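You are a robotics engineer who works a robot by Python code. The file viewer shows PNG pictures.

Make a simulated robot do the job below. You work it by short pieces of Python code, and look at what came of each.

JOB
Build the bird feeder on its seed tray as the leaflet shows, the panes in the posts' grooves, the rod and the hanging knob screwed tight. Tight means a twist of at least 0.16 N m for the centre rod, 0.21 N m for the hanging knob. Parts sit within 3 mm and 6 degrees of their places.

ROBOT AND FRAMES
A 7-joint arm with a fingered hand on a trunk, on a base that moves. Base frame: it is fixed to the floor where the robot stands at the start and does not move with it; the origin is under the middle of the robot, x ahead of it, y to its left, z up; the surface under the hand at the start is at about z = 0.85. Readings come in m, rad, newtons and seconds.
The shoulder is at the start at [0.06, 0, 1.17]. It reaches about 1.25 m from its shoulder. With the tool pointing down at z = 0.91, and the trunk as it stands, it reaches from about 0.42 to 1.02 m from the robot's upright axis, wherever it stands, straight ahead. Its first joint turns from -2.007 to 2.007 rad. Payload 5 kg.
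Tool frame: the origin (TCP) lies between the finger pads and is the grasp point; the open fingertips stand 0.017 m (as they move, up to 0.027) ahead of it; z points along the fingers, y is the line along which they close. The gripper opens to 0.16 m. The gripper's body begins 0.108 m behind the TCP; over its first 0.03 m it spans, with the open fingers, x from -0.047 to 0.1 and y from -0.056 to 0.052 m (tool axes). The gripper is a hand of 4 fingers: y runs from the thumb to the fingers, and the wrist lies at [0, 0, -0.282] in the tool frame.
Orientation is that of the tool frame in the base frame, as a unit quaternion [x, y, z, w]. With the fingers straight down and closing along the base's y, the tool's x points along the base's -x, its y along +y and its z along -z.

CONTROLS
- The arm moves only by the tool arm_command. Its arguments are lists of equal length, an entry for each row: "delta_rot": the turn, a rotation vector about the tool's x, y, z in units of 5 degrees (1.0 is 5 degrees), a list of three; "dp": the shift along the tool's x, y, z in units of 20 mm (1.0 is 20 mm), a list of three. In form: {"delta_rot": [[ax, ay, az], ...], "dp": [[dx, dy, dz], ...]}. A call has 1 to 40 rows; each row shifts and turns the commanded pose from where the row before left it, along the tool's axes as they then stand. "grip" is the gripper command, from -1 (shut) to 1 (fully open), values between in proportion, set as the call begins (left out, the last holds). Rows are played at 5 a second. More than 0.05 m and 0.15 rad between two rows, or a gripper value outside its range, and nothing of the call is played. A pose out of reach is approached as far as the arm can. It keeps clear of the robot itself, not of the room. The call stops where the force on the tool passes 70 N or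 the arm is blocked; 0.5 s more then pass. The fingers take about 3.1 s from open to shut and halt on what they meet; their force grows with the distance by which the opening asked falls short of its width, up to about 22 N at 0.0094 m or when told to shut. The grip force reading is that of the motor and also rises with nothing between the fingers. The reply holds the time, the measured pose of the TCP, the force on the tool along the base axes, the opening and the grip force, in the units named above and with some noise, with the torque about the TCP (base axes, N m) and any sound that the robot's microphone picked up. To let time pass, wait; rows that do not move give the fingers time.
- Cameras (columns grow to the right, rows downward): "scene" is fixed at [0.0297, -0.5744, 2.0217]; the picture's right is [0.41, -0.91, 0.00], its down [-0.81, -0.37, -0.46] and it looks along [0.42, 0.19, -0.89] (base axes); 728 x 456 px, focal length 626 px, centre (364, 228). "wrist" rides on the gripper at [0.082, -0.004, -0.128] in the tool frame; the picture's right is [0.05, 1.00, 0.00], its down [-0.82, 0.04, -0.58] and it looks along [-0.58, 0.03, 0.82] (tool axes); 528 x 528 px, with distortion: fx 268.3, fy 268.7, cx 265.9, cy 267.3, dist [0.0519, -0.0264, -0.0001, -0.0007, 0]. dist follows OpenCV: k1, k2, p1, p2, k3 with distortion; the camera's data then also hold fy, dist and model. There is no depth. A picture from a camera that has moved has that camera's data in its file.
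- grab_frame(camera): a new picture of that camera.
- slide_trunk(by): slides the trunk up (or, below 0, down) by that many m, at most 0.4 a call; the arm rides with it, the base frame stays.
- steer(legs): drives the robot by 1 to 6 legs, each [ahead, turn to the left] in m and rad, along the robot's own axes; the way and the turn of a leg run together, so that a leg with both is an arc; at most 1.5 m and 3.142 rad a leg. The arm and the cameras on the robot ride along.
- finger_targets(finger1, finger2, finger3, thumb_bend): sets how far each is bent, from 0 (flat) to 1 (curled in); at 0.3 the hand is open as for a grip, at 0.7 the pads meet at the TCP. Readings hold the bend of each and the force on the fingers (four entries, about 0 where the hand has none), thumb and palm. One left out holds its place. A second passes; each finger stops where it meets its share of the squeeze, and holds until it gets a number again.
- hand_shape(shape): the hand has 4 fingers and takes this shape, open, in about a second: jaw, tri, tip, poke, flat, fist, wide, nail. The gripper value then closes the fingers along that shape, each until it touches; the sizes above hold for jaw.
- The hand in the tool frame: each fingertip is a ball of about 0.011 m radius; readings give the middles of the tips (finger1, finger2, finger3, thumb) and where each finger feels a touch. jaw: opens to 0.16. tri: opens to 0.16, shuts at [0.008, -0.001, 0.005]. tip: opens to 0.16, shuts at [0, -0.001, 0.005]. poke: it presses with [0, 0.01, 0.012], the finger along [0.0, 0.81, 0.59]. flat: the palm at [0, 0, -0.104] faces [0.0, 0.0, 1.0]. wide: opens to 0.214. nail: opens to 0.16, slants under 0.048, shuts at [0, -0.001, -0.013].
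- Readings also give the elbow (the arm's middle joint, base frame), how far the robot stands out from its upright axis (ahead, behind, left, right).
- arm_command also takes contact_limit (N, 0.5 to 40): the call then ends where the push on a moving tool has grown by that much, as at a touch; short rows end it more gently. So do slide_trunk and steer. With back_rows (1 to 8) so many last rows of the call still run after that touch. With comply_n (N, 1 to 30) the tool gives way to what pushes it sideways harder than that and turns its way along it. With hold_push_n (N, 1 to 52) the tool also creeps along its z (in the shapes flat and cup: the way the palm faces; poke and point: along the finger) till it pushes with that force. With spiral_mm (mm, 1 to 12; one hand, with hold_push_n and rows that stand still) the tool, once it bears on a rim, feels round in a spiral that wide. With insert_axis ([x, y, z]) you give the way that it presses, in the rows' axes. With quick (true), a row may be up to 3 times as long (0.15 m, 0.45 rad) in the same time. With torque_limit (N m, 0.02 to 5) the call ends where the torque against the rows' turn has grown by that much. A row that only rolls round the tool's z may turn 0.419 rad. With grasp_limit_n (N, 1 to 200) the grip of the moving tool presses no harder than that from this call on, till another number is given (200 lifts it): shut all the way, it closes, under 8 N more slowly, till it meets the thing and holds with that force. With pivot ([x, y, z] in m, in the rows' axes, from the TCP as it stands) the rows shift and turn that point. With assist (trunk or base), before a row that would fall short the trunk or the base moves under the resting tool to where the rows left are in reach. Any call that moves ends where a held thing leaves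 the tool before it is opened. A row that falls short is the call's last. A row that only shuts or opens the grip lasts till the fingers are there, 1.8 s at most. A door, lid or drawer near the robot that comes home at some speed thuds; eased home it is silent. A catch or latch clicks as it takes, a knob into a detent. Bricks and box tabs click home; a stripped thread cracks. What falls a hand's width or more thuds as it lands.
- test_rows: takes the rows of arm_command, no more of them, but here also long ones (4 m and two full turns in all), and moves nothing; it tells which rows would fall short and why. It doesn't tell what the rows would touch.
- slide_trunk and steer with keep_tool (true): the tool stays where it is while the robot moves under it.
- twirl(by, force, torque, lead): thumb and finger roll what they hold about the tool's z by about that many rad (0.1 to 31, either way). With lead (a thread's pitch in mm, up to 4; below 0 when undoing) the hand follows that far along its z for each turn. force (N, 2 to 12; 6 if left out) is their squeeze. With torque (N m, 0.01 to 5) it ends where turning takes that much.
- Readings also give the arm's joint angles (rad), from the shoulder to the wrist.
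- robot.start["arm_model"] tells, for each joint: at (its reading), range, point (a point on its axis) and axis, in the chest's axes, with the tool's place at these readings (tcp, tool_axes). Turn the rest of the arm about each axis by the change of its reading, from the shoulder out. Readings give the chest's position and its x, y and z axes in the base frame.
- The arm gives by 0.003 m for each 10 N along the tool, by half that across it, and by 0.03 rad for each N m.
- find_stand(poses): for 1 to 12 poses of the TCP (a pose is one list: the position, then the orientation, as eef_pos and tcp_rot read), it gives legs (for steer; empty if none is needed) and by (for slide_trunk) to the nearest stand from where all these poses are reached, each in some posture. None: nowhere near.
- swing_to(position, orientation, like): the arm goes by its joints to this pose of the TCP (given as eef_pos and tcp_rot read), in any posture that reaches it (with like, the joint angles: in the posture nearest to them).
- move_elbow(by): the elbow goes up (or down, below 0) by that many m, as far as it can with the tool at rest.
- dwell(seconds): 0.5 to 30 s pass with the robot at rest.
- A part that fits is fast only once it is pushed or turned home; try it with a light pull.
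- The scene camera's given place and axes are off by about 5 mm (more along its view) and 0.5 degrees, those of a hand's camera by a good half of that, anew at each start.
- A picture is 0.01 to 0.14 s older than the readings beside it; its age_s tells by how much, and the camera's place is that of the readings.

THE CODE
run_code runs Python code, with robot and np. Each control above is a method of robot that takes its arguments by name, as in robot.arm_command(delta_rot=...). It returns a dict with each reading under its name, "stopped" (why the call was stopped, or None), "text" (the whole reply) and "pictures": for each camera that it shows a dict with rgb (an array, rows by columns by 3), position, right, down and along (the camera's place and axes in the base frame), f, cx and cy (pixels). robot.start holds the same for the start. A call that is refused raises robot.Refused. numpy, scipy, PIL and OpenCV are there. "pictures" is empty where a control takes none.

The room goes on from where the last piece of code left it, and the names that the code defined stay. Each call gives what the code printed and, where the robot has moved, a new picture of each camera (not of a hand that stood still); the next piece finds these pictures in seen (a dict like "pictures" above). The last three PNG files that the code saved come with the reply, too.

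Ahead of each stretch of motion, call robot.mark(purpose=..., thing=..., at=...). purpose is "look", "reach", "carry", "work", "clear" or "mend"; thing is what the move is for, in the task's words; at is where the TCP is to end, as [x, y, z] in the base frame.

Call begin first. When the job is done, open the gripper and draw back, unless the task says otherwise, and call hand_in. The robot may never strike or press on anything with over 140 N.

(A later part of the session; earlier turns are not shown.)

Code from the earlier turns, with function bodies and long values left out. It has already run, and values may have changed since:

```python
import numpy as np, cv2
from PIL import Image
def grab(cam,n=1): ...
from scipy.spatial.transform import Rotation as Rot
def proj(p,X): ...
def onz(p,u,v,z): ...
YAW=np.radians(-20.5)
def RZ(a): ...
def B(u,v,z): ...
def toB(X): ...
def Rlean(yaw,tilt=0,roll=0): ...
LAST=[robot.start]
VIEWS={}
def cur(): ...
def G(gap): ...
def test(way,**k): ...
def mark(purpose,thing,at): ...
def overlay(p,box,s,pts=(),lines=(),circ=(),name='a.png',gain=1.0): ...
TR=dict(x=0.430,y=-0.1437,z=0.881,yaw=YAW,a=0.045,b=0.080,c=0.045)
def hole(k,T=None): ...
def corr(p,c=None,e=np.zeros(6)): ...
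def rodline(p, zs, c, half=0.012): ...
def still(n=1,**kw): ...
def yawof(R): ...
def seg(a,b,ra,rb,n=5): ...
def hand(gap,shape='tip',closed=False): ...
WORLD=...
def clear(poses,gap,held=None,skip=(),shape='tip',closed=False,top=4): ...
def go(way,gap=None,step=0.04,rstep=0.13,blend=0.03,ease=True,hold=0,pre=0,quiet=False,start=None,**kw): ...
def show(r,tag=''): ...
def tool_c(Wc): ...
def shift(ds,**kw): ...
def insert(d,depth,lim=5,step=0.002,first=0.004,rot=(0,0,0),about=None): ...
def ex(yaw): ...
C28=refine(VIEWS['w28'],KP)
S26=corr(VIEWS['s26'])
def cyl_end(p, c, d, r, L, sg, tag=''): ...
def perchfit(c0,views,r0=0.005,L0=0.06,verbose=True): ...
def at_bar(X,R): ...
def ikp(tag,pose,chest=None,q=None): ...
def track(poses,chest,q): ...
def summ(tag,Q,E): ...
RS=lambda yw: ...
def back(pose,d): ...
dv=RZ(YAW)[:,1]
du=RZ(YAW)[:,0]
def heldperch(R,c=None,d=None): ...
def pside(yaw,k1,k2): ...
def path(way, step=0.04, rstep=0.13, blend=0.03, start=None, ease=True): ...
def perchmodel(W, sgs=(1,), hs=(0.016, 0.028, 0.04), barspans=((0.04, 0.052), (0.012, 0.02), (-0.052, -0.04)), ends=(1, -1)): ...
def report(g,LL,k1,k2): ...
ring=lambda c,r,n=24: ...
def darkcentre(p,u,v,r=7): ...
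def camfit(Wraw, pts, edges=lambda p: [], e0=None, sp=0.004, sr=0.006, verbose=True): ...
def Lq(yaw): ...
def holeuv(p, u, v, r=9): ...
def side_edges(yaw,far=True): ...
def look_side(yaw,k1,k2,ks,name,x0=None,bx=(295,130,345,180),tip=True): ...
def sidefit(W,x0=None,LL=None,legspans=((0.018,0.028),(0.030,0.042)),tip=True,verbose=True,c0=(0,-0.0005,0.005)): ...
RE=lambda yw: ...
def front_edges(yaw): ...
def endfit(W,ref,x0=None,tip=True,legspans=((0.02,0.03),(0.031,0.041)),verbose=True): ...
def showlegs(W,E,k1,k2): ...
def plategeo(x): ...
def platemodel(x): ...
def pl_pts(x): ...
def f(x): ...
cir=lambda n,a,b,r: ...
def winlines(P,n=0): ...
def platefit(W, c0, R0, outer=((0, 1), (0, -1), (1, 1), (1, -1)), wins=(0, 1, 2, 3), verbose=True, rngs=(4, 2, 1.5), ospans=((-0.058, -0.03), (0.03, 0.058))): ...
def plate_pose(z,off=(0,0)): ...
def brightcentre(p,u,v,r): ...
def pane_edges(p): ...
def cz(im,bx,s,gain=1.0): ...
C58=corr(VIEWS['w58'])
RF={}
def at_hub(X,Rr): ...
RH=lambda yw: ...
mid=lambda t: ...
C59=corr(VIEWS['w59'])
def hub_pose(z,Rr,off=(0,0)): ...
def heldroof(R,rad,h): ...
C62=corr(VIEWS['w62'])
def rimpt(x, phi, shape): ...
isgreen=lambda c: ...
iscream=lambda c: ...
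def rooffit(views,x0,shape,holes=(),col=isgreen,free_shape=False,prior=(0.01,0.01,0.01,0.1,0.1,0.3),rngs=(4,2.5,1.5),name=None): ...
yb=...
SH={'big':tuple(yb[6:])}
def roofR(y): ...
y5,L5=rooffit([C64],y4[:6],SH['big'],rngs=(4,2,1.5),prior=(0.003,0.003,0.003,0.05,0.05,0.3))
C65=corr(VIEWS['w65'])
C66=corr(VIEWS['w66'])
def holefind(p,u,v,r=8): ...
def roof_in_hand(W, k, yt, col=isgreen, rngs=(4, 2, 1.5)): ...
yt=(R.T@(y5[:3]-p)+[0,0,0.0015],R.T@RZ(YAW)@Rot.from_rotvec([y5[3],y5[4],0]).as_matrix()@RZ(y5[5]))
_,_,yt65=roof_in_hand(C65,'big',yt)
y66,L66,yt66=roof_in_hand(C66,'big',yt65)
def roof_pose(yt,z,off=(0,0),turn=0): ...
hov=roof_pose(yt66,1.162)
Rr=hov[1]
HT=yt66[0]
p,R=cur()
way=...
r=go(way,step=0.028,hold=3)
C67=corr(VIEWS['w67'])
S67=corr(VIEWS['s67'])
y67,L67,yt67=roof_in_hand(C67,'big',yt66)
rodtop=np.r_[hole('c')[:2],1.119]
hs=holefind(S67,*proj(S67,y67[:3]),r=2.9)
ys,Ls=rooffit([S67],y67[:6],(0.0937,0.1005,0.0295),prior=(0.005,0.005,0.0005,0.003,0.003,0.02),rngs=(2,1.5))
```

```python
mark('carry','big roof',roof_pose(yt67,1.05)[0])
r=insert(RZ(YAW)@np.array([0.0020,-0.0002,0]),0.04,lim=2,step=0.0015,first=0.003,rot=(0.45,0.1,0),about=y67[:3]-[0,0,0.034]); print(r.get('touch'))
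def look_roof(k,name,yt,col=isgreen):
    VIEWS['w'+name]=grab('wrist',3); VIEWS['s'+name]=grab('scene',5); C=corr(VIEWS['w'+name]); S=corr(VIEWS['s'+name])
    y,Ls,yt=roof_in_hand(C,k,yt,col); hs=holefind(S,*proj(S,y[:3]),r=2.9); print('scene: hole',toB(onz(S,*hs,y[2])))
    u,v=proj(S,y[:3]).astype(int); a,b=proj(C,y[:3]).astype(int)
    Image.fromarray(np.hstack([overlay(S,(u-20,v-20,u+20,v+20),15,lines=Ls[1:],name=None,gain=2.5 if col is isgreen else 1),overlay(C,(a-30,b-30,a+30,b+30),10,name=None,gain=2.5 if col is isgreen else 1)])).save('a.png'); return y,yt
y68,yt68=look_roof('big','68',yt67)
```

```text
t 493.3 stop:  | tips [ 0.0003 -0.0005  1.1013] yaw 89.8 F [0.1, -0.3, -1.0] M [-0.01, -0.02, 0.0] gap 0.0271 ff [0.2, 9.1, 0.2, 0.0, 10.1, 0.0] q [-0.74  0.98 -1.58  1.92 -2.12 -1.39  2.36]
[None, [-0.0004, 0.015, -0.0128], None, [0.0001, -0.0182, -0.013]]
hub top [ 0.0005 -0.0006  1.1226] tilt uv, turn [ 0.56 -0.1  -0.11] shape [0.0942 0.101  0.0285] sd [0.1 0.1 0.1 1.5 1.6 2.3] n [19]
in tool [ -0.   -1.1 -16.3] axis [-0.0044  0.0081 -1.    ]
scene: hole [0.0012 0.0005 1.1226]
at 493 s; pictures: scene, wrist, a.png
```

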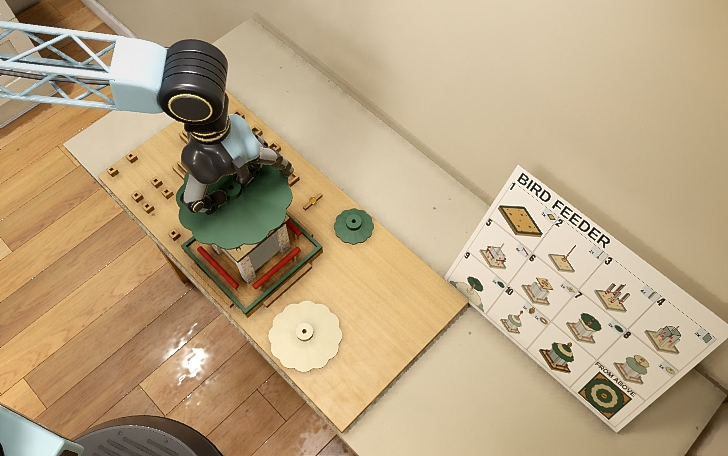

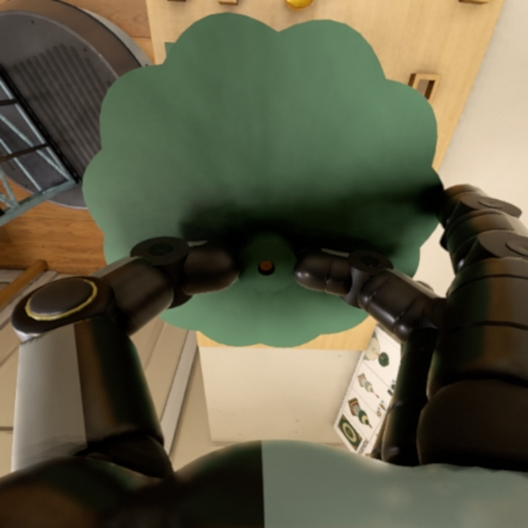

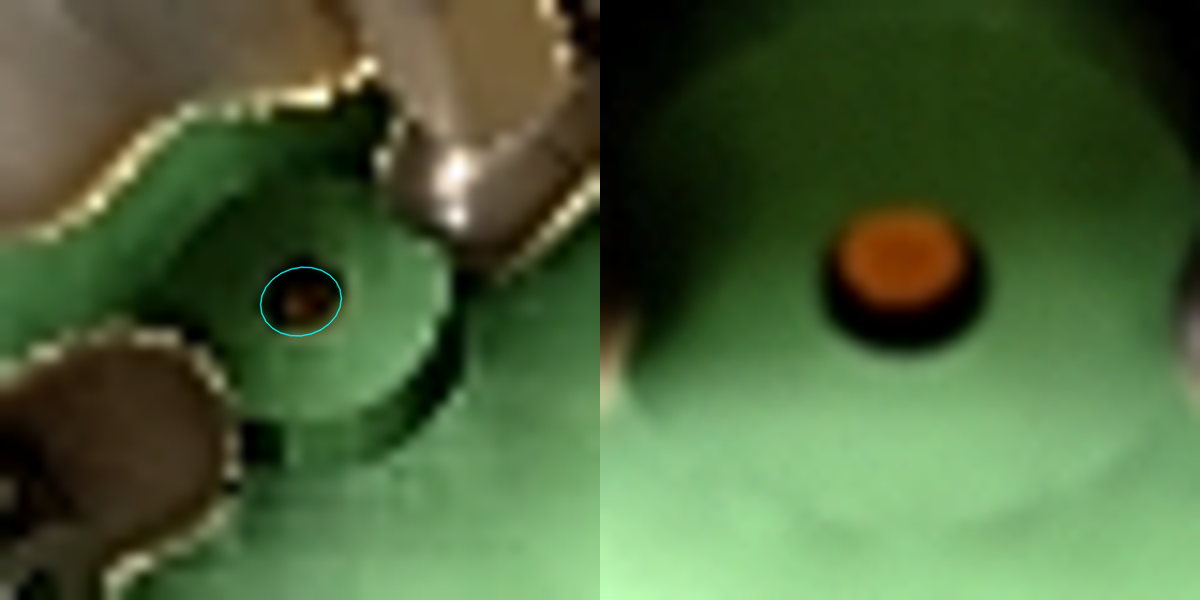

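```python
r=shift([np.array([0,0,-0.085])],step=0.005,ease=False,contact_limit=2.5); print(r.get('touch'))
VIEWS['w69']=grab('wrist',3); VIEWS['s69']=grab('scene',5); C69=corr(VIEWS['w69']); S69=corr(VIEWS['s69'])
p,R=tool_c(C69); print('hub top',toB(p+R@yt68[0]))
```

```text
t 497.1 stop: stopped in row 16: the force on the tool changed by as much as was ask | tips [ 0.001  -0.      1.0284] yaw 89.8 F [-0.4, -0.1, 0.6] M [-0.02, -0.01, 0.02] gap 0.025 ff [0.0, 8.2, 0.0, 0.0, 9.5, 0.0] q [-0.72  1.04 -1.49  1.98 -2.02 -1.3   2.31]
[None, [-0.0006, 0.0151, -0.0029], None, [0.0003, -0.0166, -0.0036]]
hub top [ 0.0012 -0.0002  1.0497]
at 497 s; pictures: scene, wrist
```

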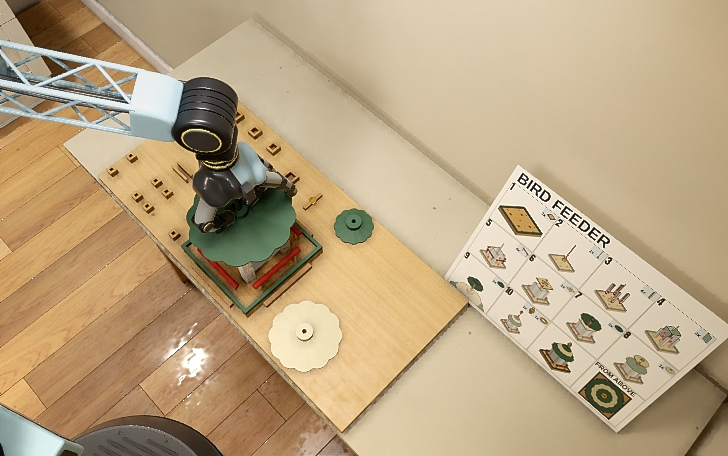

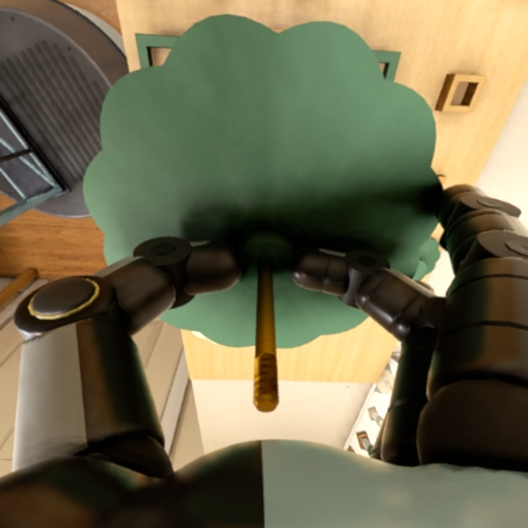

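```python
p,R=tool_c(C69); y69,L69=rooffit([C69],np.r_[p+R@yt68[0],0,0,0],SH['big'],prior=(0.001,0.001,0.003,0.05,0.05,0.3)); print(R.T@(y69[:3]-p),LAST[0]['fingertips'])
ys,Ls=rooffit([S69],np.r_[hole('c')[:2]+[0.0007,-0.0003],1.05,0,0,0],(0.0937,0.1005,0.0295),prior=(0.0005,0.0005,0.005,0.03,0.03,0.05),rngs=(2,1.5))
yc,Lc=rooffit([C62,C28,S26,C58,C59],np.r_[RF['cream'],0,0,0],(0.066,0.071,0.025),holes=[(C28,np.array([241.4,85])),(S26,np.array([304.5,331.2])),(C58,np.array([41.6,193.8]))],col=iscream,free_shape=True,prior=(.01,.01,.01,.002,.002,.3))
SH['cream']=tuple(yc[6:])
ysm,Lsm=rooffit([C62,C28,S26,C59],np.r_[RF['small'],0,0,0],(0.038,0.041,0.022),holes=[(C28,np.array([60,162.2])),(S26,np.array([353.7,221])),(C62,np.array([60+1046/4,100+163/4]))],free_shape=True,prior=(.01,.01,.01,.002,.002,.3))
SH['small']=tuple(ysm[6:])
Image.fromarray(np.hstack([overlay(S69,(260,290,350,380),8,lines=Lc,name=None),overlay(C62,(270,100,360,190),8,lines=Lsm,name=None)])).save('a.png')
```

```text
hub top [0.0008 0.0001 1.0492] tilt uv, turn [-0.06 -0.24 -0.2 ] shape [0.0942 0.101  0.0285] sd [0.2 0.2 0.2 3.3 3.2 2. ] n [17]
[ 0.0003 -0.0015 -0.0158] [[0.0299, 0.0948, 0.0051], [-0.0001, 0.022, -0.0124], [-0.0295, 0.0958, 0.0042], [-0.0008, -0.026, -0.0134]]
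hub top [0.0012 0.0003 1.052 ] tilt uv, turn [-1.18  0.53  0.23] shape [0.0937 0.1005 0.0295] sd [ 0.5  0.4  1.3 11.9 17.1  9.7] n [17]
hub top [-0.0445 -0.2055  0.8992] tilt uv, turn [-0.08  0.61  0.07] shape [0.0653 0.0702 0.022 ] sd [0.1 0.1 0.2 1.9 3.1 3. ] n [16, 36, 36, 20, 20]
hub top [ 0.1852 -0.1036  0.8958] tilt uv, turn [-0.04 -0.32 -0.16] shape [0.04   0.0425 0.0219] sd [0.2 0.1 0.4 1.9 5.2 6.7] n [36, 36, 36, 23]
at 497 s; pictures: a.png
```

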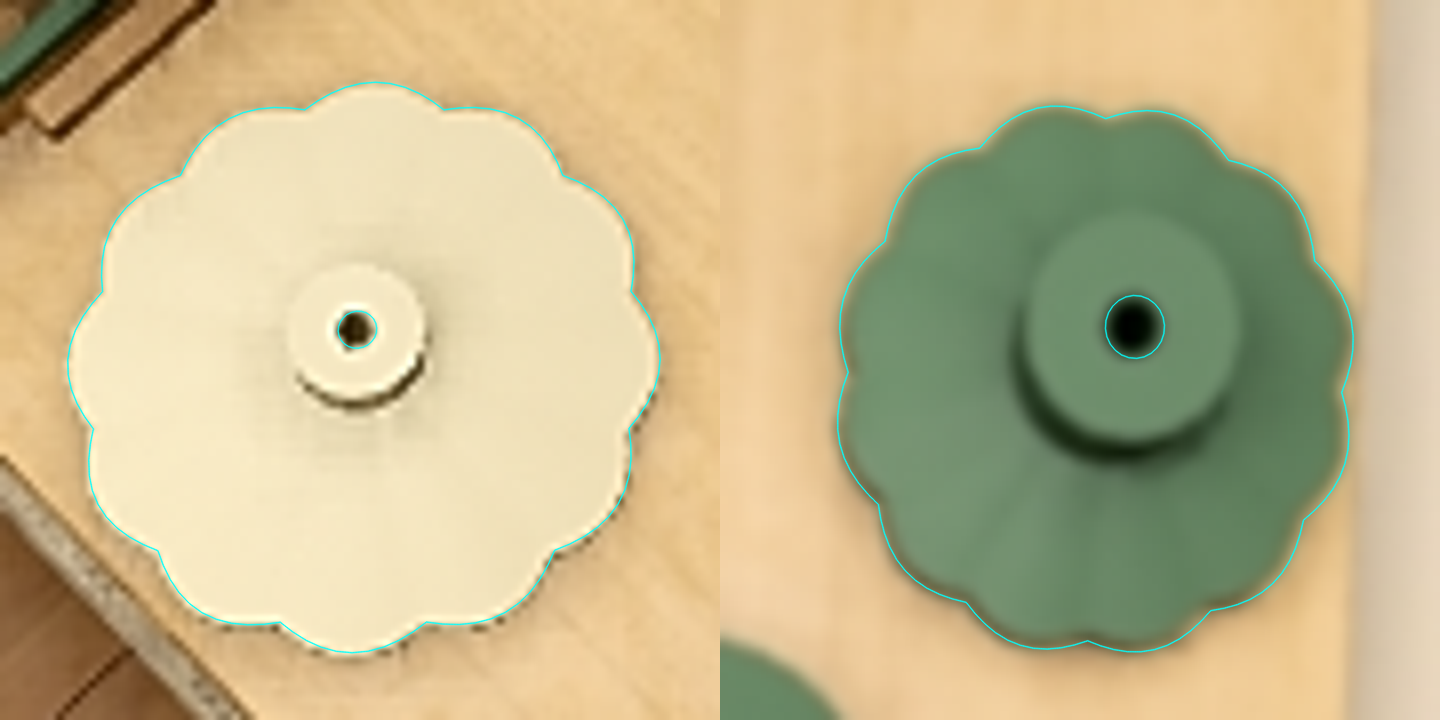

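```python
WORLD['rbig1']=(0,0,0.101,0.045,1.017,1.026); WORLD['rbig2']=(0,0,0.045,0.101,1.017,1.026); WORLD['rbig3']=(0,0,0.08,0.08,1.017,1.026); WORLD['rbig4']=(0,0,0.04,0.04,1.017,1.033); WORLD['rbighub']=(0,0,0.016,0.016,1.017,1.05)
WORLD['battenV']=(0,-0.108,0.052,0.006,0.87,0.881)
_hand=hand
def hand(gap,shape='tip',closed=False):
    if shape!='nail': return _hand(gap,shape,closed)
    nm,C,r=_hand(gap,'tip',closed); keep=[i for i,n in enumerate(nm) if n not in('thumb','finger')]; S=[]
    for n,ch in (('thumb',[((0,-0.0125-gap/2,-0.014),.013),((0,-0.04-gap/2,-0.022),.014),((0,-0.066-0.33*gap,-0.06),.017),((0,-0.04,-0.115),.018)]),('finger',[((0,0.0105+gap/2,-0.012),.011),((0,0.037+gap/2,-0.02),.012),((0,0.06+0.3*gap,-0.06),.014),((0,0.04,-0.115),.015)])):
        for (a,ra),(b,rb) in zip(ch[:-1],ch[1:]): S+=[(n,)+s for s in seg(a,b,ra,rb,6)]
    return [nm[i] for i in keep]+[s[0] for s in S],np.vstack([C[keep],[s[1] for s in S]]),np.r_[r[keep],[s[2] for s in S]]
p,R=cur(); Rg=Rlean(110,0,-1.5); NT=np.array([0,-0.0008,-0.0165])
gC_=(yc[:3]-Rg@NT,Rg); hv=(gC_[0]+[0,0,0.033],Rg)
way=[(p+[0,0,0.03],R,0.015),(p+[0,0,0.04]-0.07*dv-0.01*du,R),(B(-0.042,-0.2,1.04),Rg),(hv[0]+[0,0,0.03],Rg),hv+(0.02,)]
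clear(path(way),0.044,shape='nail',top=6); clear([hv,gC_],0.044,shape='nail',top=5); print(test(way)['text'][:60])
```

```text
clearance: [('rbig4', 'thumb', 1, 0.0), ('rbig4', 'finger', 2, 0.0), ('rbighub', 'thumb', 3, 0.0), ('rbighub', 'finger', 8, 0.0), ('rbig1', 'thumb', 8, 0.0), ('rbig2', 'thumb', 8, 0.0)] rows 14
clearance: [('conecream', 'thumb', 1, 1.0), ('conecream', 'finger', 3, 1.0), ('hubcream', 'thumb', 3, 1.0), ('hubcream', 'finger', 4, 1.0), ('rimcream', 'thumb', 7, 1.0)] rows 1
every row is in reach
fingertips at the last pose, as now be
at 497 s; pictures: scene, wrist
```

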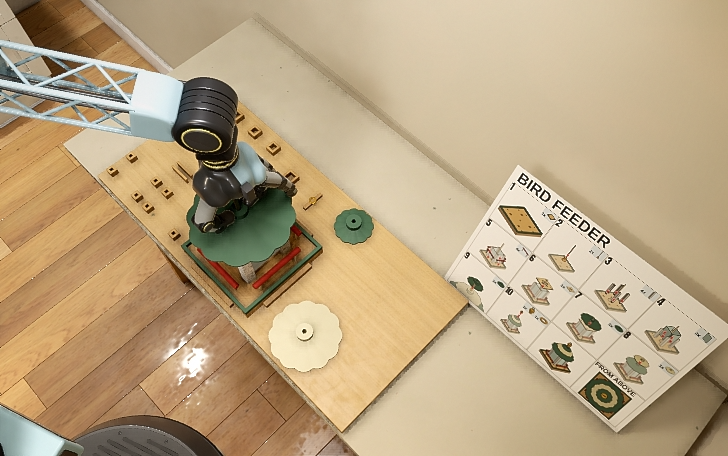

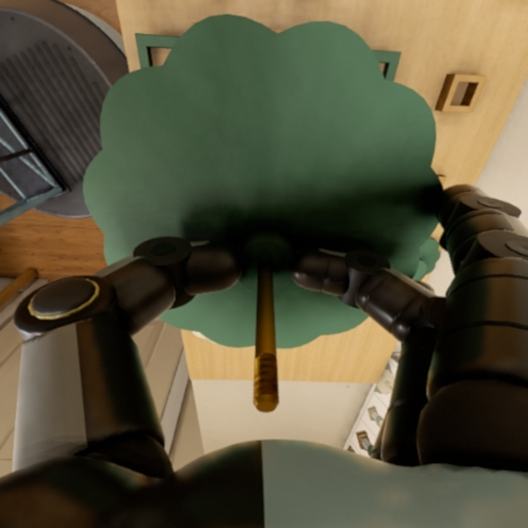

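```python
mark('clear','big roof',way[1][0])
r=still(1,grip=G(0.045)); print(r['finger_gap'],r.get('touch'))
mark('reach','middle roof',gC_[0])
r=go(way,hold=2); print(r['fingertips'])
VIEWS['w70']=grab('wrist',4); VIEWS['s70']=grab('scene',5); C70=corr(VIEWS['w70']); S70=corr(VIEWS['s70'])
h70=holefind(C70,*proj(C70,yc[:3]),r=7.5)
y70,L70=rooffit([C70],yc[:6],SH['cream'],holes=[(C70,h70)],col=iscream,rngs=(4,2,1.5),prior=(0.003,0.003,0.002,0.005,0.005,0.05),free_shape=True)
p,R=tool_c(C70); print('hub top in tool',R.T@(y70[:3]-p))
overlay(C70,(140,90,400,330),4,lines=L70,gain=0.9);
```

```text
0.0467 None
 t 502.3 stop:  | tips [-0.0466 -0.2067  0.9118] yaw 109.7 F [0.2, -0.1, 0.1] M [0.02, 0.01, 0.01] gap 0.0467 ff [0.0, 0.0, 0.0, 0.0, 0.0, 0.0] q [-0.28  1.03 -1.24  2.11 -1.9  -1.04  1.5 ]
    {'mean force': [0.13, -0.01, -0.17]}
[[0.0303, 0.124, -0.0151], [0.0, 0.0329, -0.0113], [-0.03, 0.1253, -0.0145], [0.0001, -0.035, -0.0142]]
hub top [-0.0466 -0.2061  0.8993] tilt uv, turn [ 0.05 -0.2  -0.48] shape [0.0661 0.071  0.0243] sd [0.1 1.  1.8 3.5 3.8 3. ] n [21]
hub top in tool [ 0.0006 -0.0016  0.0175]
at 502 s; pictures: scene, wrist, a.png
```

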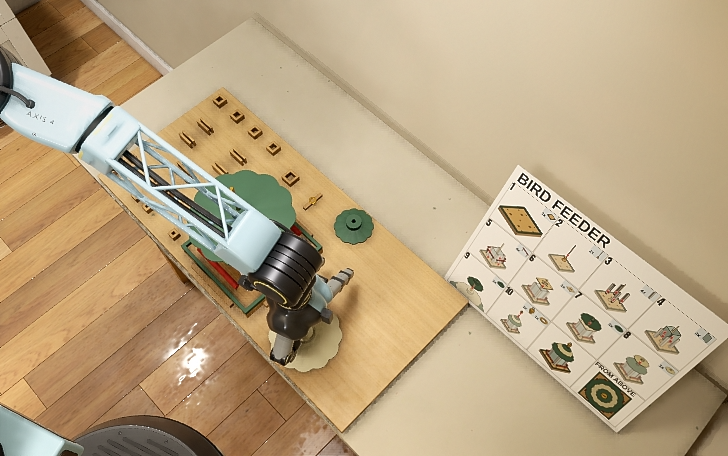

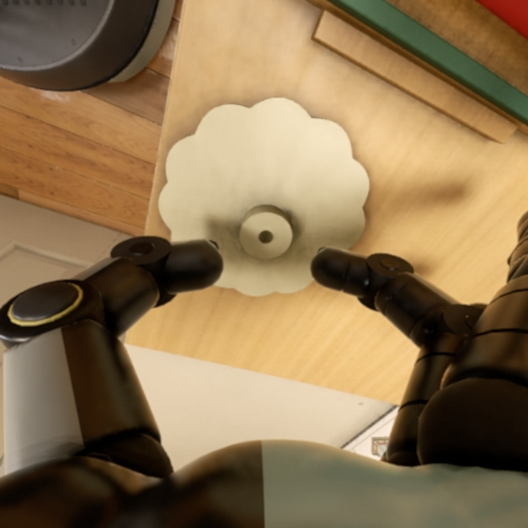

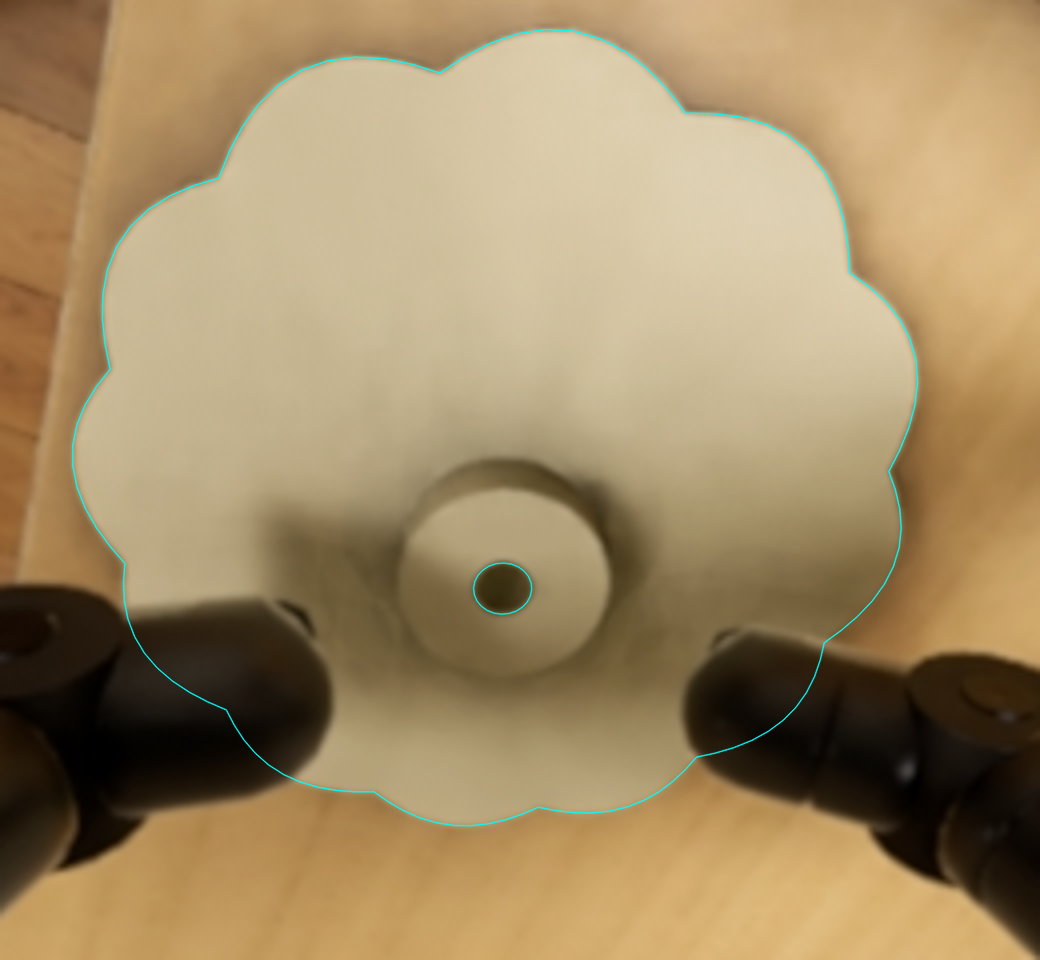

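```python
SH['cream']=tuple(y70[6:])
def grasp_hub(X,thing,lim=12):
    p,R=cur(); t=X-R@NT; mark('reach',thing,t)
    r=go([(np.r_[t[:2],p[2]-0.012],R,0.008),(t+[0,0,0.004],R,0.006),(t-[0,0,0.006],R,0.002)],contact_limit=2.0,blend=0.01); print(r.get('touch'))
    p,R=cur(); ht=R.T@(X-p); print('hub top in tool',ht)
    if r['stopped'] and ht[2]<-0.0145:
        r=still(3,grip=-1,grasp_limit_n=lim); show(r); print(r.get('touch'),r['fingertips'])
    return r
r=grasp_hub(y70[:3],'middle roof')
VIEWS['w71']=grab('wrist',4); C71=corr(VIEWS['w71']); p,R=tool_c(C71)
y71,L71,yt71=roof_in_hand(C71,'cream',(R.T@(y70[:3]-p),R.T@RZ(YAW)),iscream); overlay(C71,(190,200,350,320),6,lines=L71);
```

```text
t 504.9 stop: stopped in row 10: the force on the tool changed by as much as was ask | tips [-0.0452 -0.2056  0.8788] yaw 109.7 F [-0.3, -0.1, 0.7] M [0.01, 0.01, -0.01] gap 0.0436 ff [0.1, 0.0, 0.0, 0.0, 1.5, 0.0] q [-0.26  1.06 -1.18  2.11 -1.84 -1.    1.47]
[None, None, None, [0.0024, -0.0273, -0.002]]
hub top in tool [-0.0002 -0.0025 -0.0155]
 t 506.5 stop:  | tips [-0.0447 -0.2054  0.8773] yaw 109.7 F [0.6, -0.5, 2.7] M [0.04, 0.04, 0.0] gap 0.0291 ff [0.0, 10.1, 0.1, 0.1, 9.6, 0.1] q [-0.26  1.06 -1.18  2.11 -1.84 -1.    1.47]
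    {'mean force': [-0.6, 0.26, 2.96]}
[None, [0.0014, 0.0153, -0.0099], None, [-0.0002, -0.0168, -0.0106]] [[0.0302, 0.1163, -0.0072], [0.0002, 0.0238, -0.0127], [-0.0299, 0.116, -0.0079], [-0.0003, -0.0269, -0.015]]
hub top [-0.0452 -0.2047  0.8988] tilt uv, turn [ 0.34 -0.9  -0.2 ] shape [0.0661 0.071  0.0243] sd [0.1 0.1 0.1 2.2 3.  2.4] n [21]
in tool [  0.8  -1.2 -16.6] axis [-0.0034  0.0088 -1.    ]
at 506 s; pictures: scene, wrist, a.png
```

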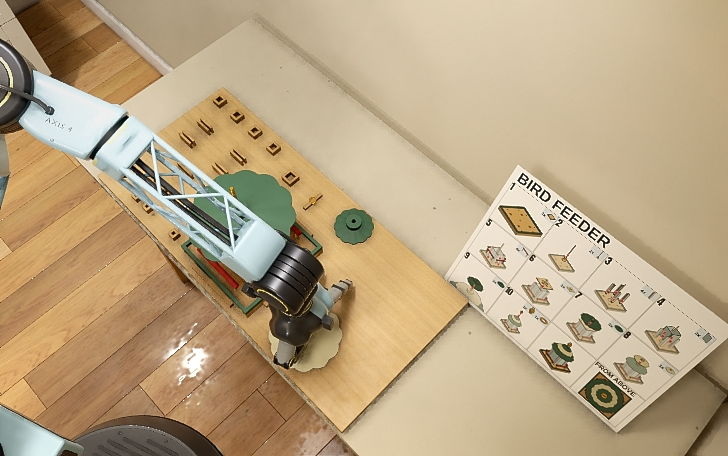

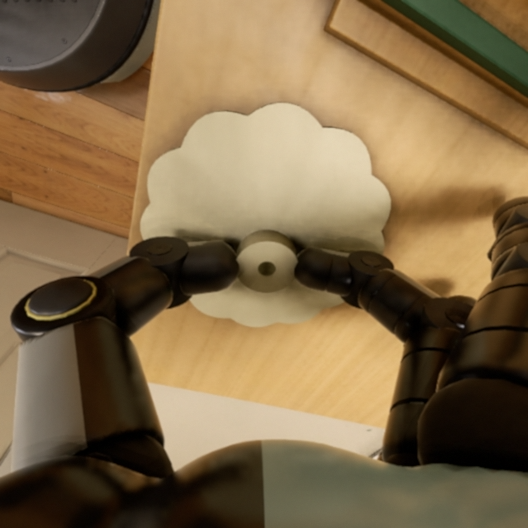

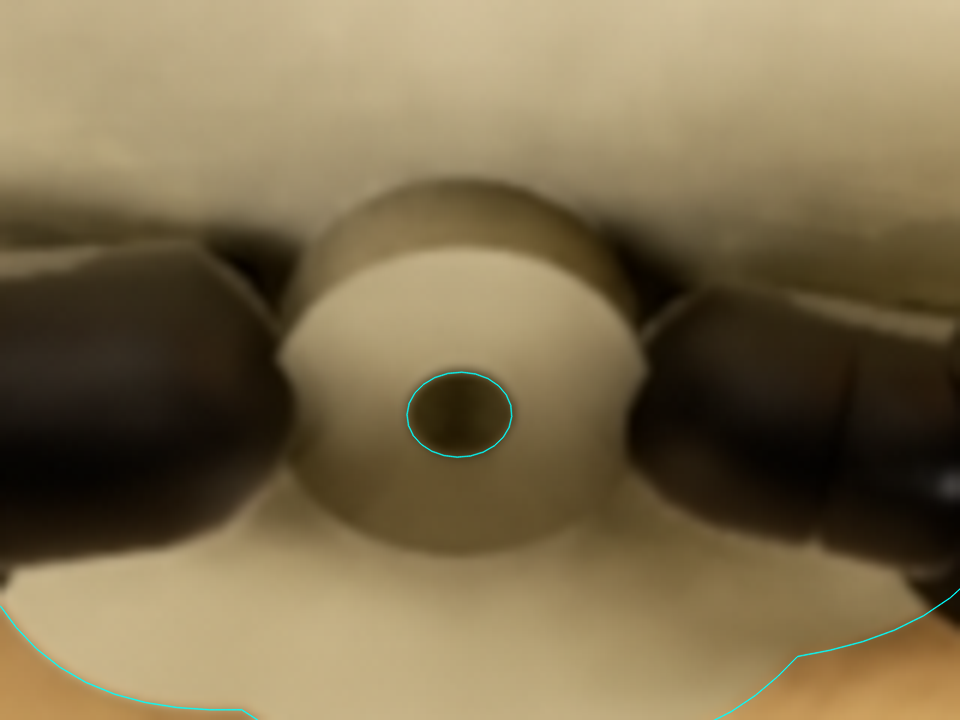

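```python
for k in ('hubcream','conecream','rimcream'): WORLD.pop(k)
hov=roof_pose(yt71,1.156); Rr=hov[1]; HT=yt71[0]; p,R=cur(); print(yawof(Rr))
way=[(p+[0,0,0.004],R,0.003),(p+[0,0,0.03],R,0.012),(B(-0.044,-0.2,1.07)-Rr@HT,Rr),(B(-0.022,-0.1,1.17)-Rr@HT,Rr),(hov[0]+[0,0,0.014],Rr),hov+(0.012,)]
clear(path(way,step=0.03),0.027,held=heldroof(Rr,0.071,0.029),shape='nail',closed=True,top=6,skip=('board',))
mark('carry','middle roof',hov[0])
r=go(way,step=0.03,hold=3); print(r.get('touch'),r['fingertips'])
y72,yt72=look_roof('cream','72',yt71,iscream)
```

```text
109.60384015907619
clearance: [('rod', 'held', 10, 20.0), ('battenV', 'idle', 16, 0.0), ('battenV', 'held', 17, 0.0), ('rbig2', 'cam', 21, 0.25), ('rbig2', 'held', 23, 9.25), ('rbig2', 'idle', 24, 8.5)] rows 20
 t 511.2 stop:  | tips [-0.0009 -0.0001  1.1356] yaw 109.7 F [0.6, -0.2, -0.3] M [-0.02, -0.01, 0.01] gap 0.0271 ff [0.0, 9.6, 0.0, 0.0, 9.9, 0.0] q [-0.76  0.93 -1.6   1.89 -2.19 -1.4   2.06]
    {'mean force': [-0.22, 0.06, -0.5]}
[None, [0.0016, 0.0151, -0.0116], None, [-0.0006, -0.0163, -0.0127]] [[0.0298, 0.0954, 0.0046], [-0.0002, 0.0225, -0.0117], [-0.0301, 0.0954, 0.0039], [-0.0003, -0.0269, -0.015]]
hub top [-0.0011  0.0008  1.1565] tilt uv, turn [-0.19  0.23 -0.12] shape [0.0661 0.071  0.0243] sd [0.1 0.1 0.2 2.  2.6 3.5] n [15]
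in tool [  0.9  -1.1 -15.9] axis [ 0.0022  0.0138 -0.9999]
scene: hole [ 0.0003 -0.0002  1.1565]
at 511 s; pictures: scene, wrist, a.png
```

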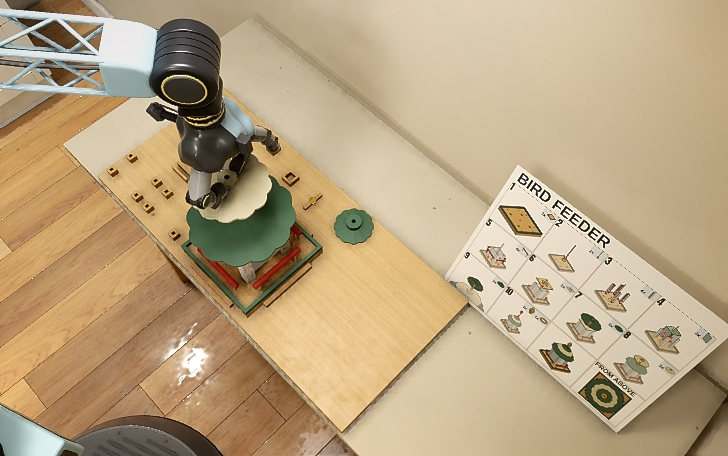

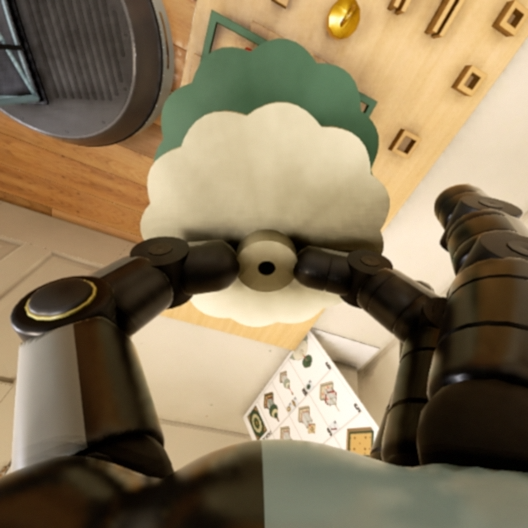

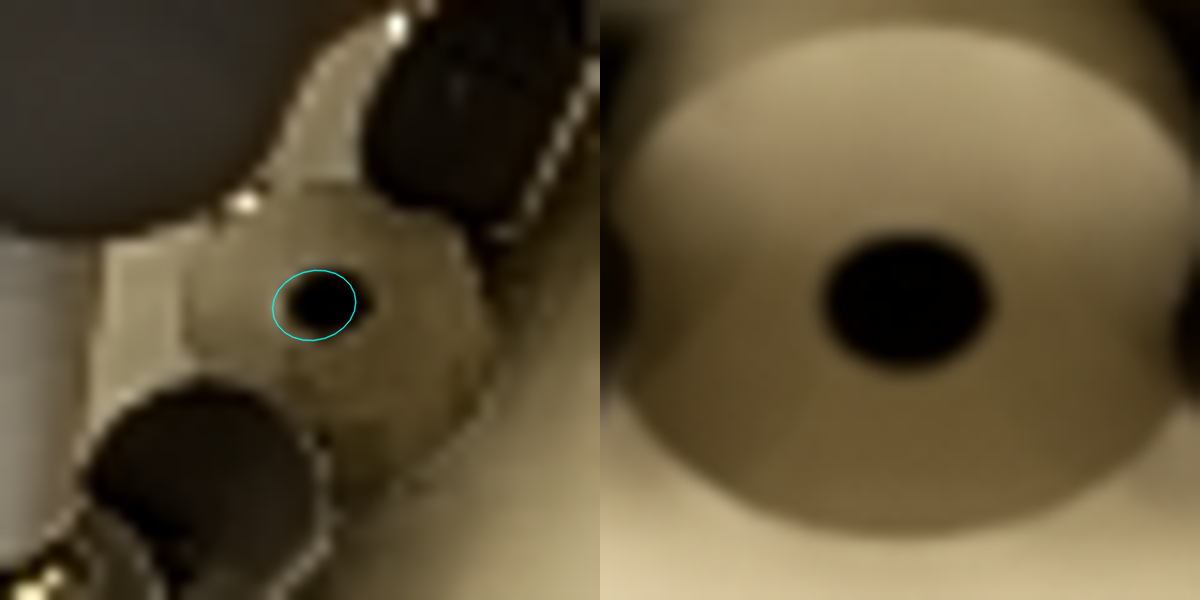

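```python
mark('carry','middle roof',roof_pose(yt72,1.079)[0])
r=insert(RZ(YAW)@np.array([0.0010,0.0,0]),0.020,lim=2,step=0.0015,first=0.003,rot=(0.15,-0.2,0),about=y72[:3]-[0,0,0.029])
if not r['stopped']:
    r=shift([np.array([0,0,-0.066])],step=0.005,ease=False,contact_limit=2.5)
print(r.get('touch'))
VIEWS['w73']=grab('wrist',3); VIEWS['s73']=grab('scene',5); C73=corr(VIEWS['w73']); S73=corr(VIEWS['s73'])
p,R=tool_c(C73); print('hub top',toB(p+R@yt72[0]))
```

```text
t 514.5 stop:  | tips [ 0.0011 -0.0008  1.1147] yaw 109.7 F [0.5, 0.3, -0.2] M [-0.03, 0.01, 0.04] gap 0.0271 ff [0.0, 9.6, 0.1, 0.1, 9.9, 0.0] q [-0.75  0.95 -1.58  1.91 -2.16 -1.38  2.05]
 t 517.9 stop: stopped in row 14: the force on the tool changed by as much as was ask | tips [ 0.003  -0.0014  1.0589] yaw 109.7 F [-0.1, 0.5, 1.6] M [0.02, -0.03, -0.02] gap 0.0271 ff [0.0, 10.8, 0.0, 0.0, 11.3, 0.1] q [-0.72  0.99 -1.5   1.96 -2.09 -1.31  2.01]
[None, [0.0006, 0.015, -0.0109], None, [-0.0002, -0.0176, -0.0122]]
hub top [ 0.0028 -0.0005  1.0799]
at 518 s; pictures: scene, wrist
```

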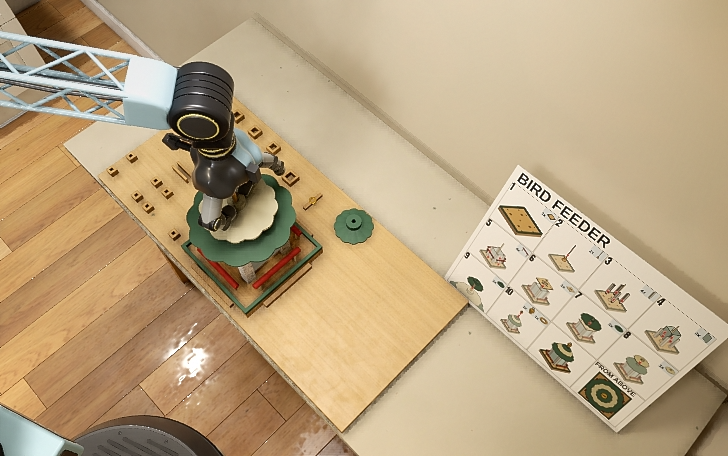

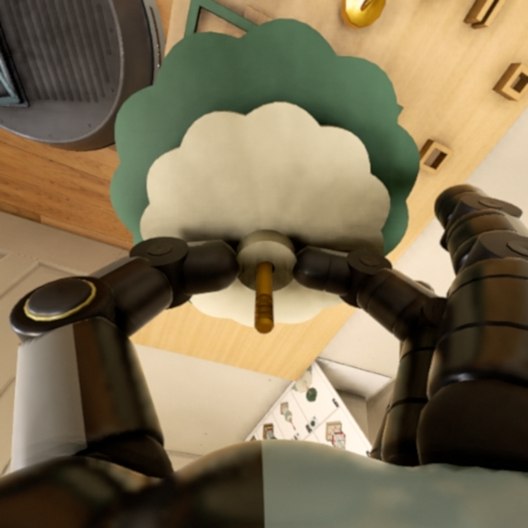

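```python
WORLD['rcr1']=(0,0,0.071,0.032,1.05,1.058); WORLD['rcr2']=(0,0,0.032,0.071,1.05,1.058); WORLD['rcr3']=(0,0,0.056,0.056,1.05,1.058); WORLD['rcrhub']=(0,0,0.016,0.016,1.05,1.08)
p,R=cur(); Rg=Rlean(100,0,-1.0)
gS=(ysm[:3]-Rg@NT,Rg); hv=(gS[0]+[0,0,0.033],Rg)
way=[(p+[0,0,0.028],R,0.015),(p+[0,0,0.04]-0.05*ex(110),R),(B(0.17,-0.105,1.06),Rg),(hv[0]+[0,0,0.04],Rg),hv+(0.02,)]
clear(path(way),0.044,shape='nail',top=8); clear([hv,gS],0.044,shape='nail',top=5); t=test(way)['text']; print(t[:60])
if t.startswith('every'):
    mark('clear','middle roof',way[1][0])
    r=still(1,grip=G(0.045)); print(r['finger_gap'],r.get('touch'))
    mark('reach','small roof',gS[0])
    r=go(way,hold=2); print(r['fingertips'])
    VIEWS['w74']=grab('wrist',4); VIEWS['s74']=grab('scene',5); C74=corr(VIEWS['w74']); S74=corr(VIEWS['s74'])
    h74=holefind(C74,*proj(C74,ysm[:3]),r=7.5)
    y74,L74=rooffit([C74],ysm[:6],SH['small'],holes=[(C74,h74)],rngs=(4,2,1.5),prior=(0.003,0.003,0.001,0.005,0.005,0.05),free_shape=True)
    p,R=tool_c(C74); print('hub top in tool',R.T@(y74[:3]-p))
    overlay(C74,(180,140,350,300),5,lines=L74,gain=1.2);
```

```text
clearance: [('rcrhub', 'thumb', -1, 0.0), ('rcr1', 'thumb', 7, 0.0), ('rcr2', 'thumb', 7, 0.0), ('rcr3', 'thumb', 7, 0.0), ('rcr1', 'finger', 7, 0.0), ('rcr3', 'finger', 7, 0.0), ('rcr2', 'finger', 7, 0.0), ('rcrhub', 'finger', 8, 0.0)] rows 15
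clearance: [('rimsmall', 'thumb', 4, 1.0), ('hubsmall', 'thumb', 5, 1.0), ('rimsmall', 'finger', 5, 1.0), ('hubsmall', 'finger', 5, 1.0), ('conesmall', 'thumb', 6, 1.0)] rows 1
every row is in reach
fingertips at the last pose, as now be
0.0477 None
 t 523.1 stop:  | tips [ 0.1852 -0.103   0.9074] yaw 99.9 F [0.0, -0.3, -0.6] M [-0.02, -0.03, 0.01] gap 0.0477 ff [0.0, 0.0, 0.0, 0.1, 0.1, 0.0] q [-0.26  1.27 -1.25  1.5  -1.89 -1.27  2.17]
    {'mean force': [-0.34, 0.22, 0.35]}
[[0.0297, 0.1212, -0.0129], [-0.0005, 0.0328, -0.0115], [-0.0307, 0.1232, -0.0134], [0.0, -0.0354, -0.014]]
hub top [ 0.1855 -0.1035  0.8958] tilt uv, turn [ 0.08 -0.53 -0.65] shape [0.0403 0.043  0.0212] sd [0.2 0.6 1.  5.  5.5 6.4] n [28]
hub top in tool [-0.0005 -0.0016  0.0166]
at 523 s; pictures: scene, wrist, a.png
```

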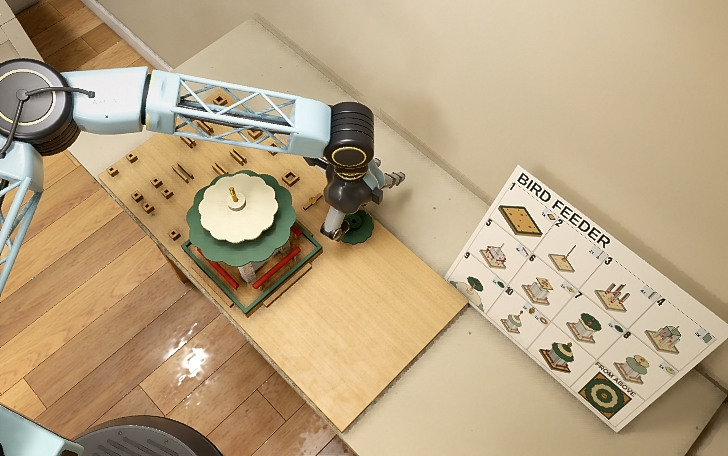

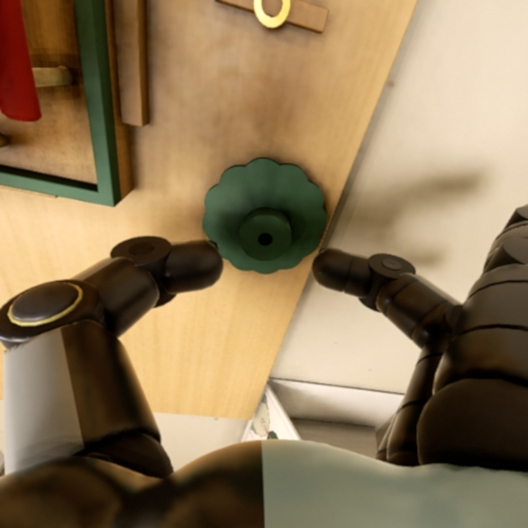

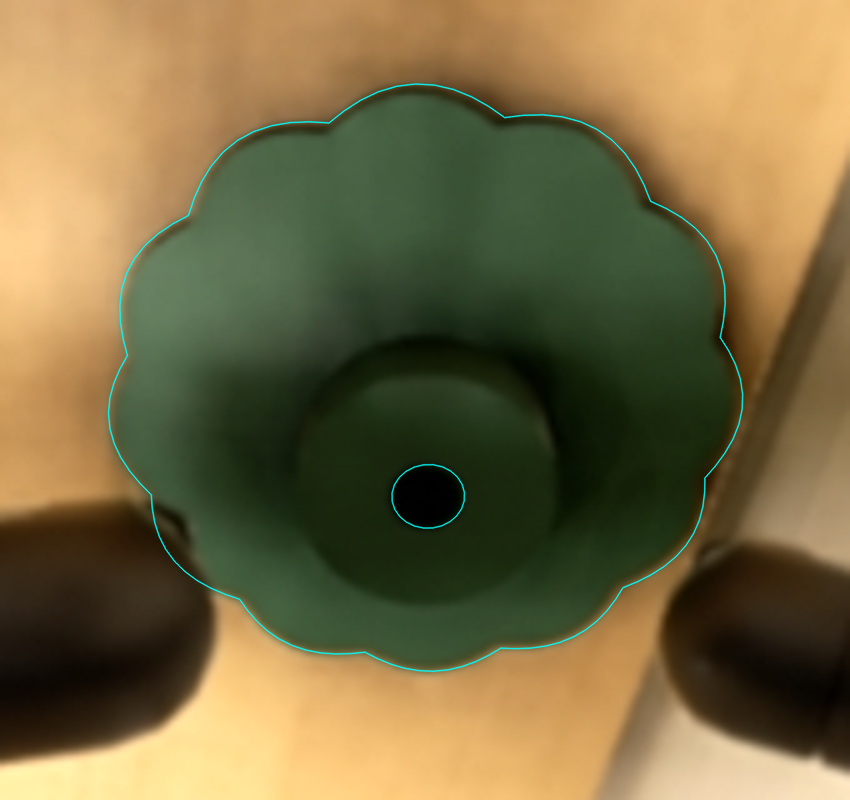

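```python
SH['small']=tuple(y74[6:]); X=y74[:3]
p,R=cur(); t=X-R@np.array([0,-0.001,-0.0172]); mark('reach','small roof',t)
r=go([(np.r_[t[:2],p[2]-0.012],R,0.008),(t+[0,0,0.004],R,0.006),(t,R,0.003)],contact_limit=2.0,blend=0.01,gap=0.041); print(r.get('touch'))
VIEWS['w75']=grab('wrist',3); C75=corr(VIEWS['w75']); p,R=tool_c(C75)
y75,L75,yt75=roof_in_hand(C75,'small',(R.T@(X-p),R.T@RZ(YAW)))
if yt75[0][2]<-0.015 and abs(yt75[0][0])<0.002:
    r=still(3,grip=-1,grasp_limit_n=12); show(r); print(r.get('touch'),r['fingertips'])
    VIEWS['w75']=grab('wrist',3); C75=corr(VIEWS['w75']); y75,L75,yt75=roof_in_hand(C75,'small',yt75)
overlay(C75,(170,150,360,320),6,lines=L75,gain=1.5);
```

```text
t 525.1 stop:  | tips [ 0.1855 -0.1046  0.8748] yaw 99.9 F [-0.4, 0.7, 0.1] M [-0.02, 0.03, 0.01] gap 0.0403 ff [0.1, 0.0, 0.0, 0.1, 0.0, 0.1] q [-0.25  1.3  -1.22  1.5  -1.86 -1.24  2.16]
None
hub top [ 0.1856 -0.1041  0.8961] tilt uv, turn [-0.28 -0.63 -0.51] shape [0.0403 0.043  0.0212] sd [0.1 0.1 0.3 3.9 5.7 6.3] n [24]
in tool [  0.3  -0.8 -16.3] axis [ 0.0014  0.0124 -0.9999]
 t 526.7 stop:  | tips [ 0.1854 -0.1045  0.8747] yaw 99.9 F [0.5, 0.5, 2.5] M [-0.01, 0.04, 0.02] gap 0.0265 ff [0.0, 10.7, 0.0, 0.0, 11.3, 0.0] q [-0.25  1.3  -1.22  1.5  -1.86 -1.24  2.16]
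    {'mean force': [0.26, -0.01, 1.15]}
[None, [-0.0005, 0.0152, -0.0118], None, [0.0006, -0.0167, -0.0097]] [[0.0299, 0.1107, -0.0032], [-0.0004, 0.0234, -0.0123], [-0.03, 0.1096, -0.0032], [0.0002, -0.027, -0.0151]]
hub top [ 0.1853 -0.1041  0.8964] tilt uv, turn [-0.1  -1.41 -0.66] shape [0.0403 0.043  0.0212] sd [0.1 0.1 0.2 3.8 6.5 7.2] n [23]
in tool [  0.3  -1.  -16.6] axis [ 0.0006 -0.0021 -1.    ]
at 527 s; pictures: scene, wrist, a.png
```

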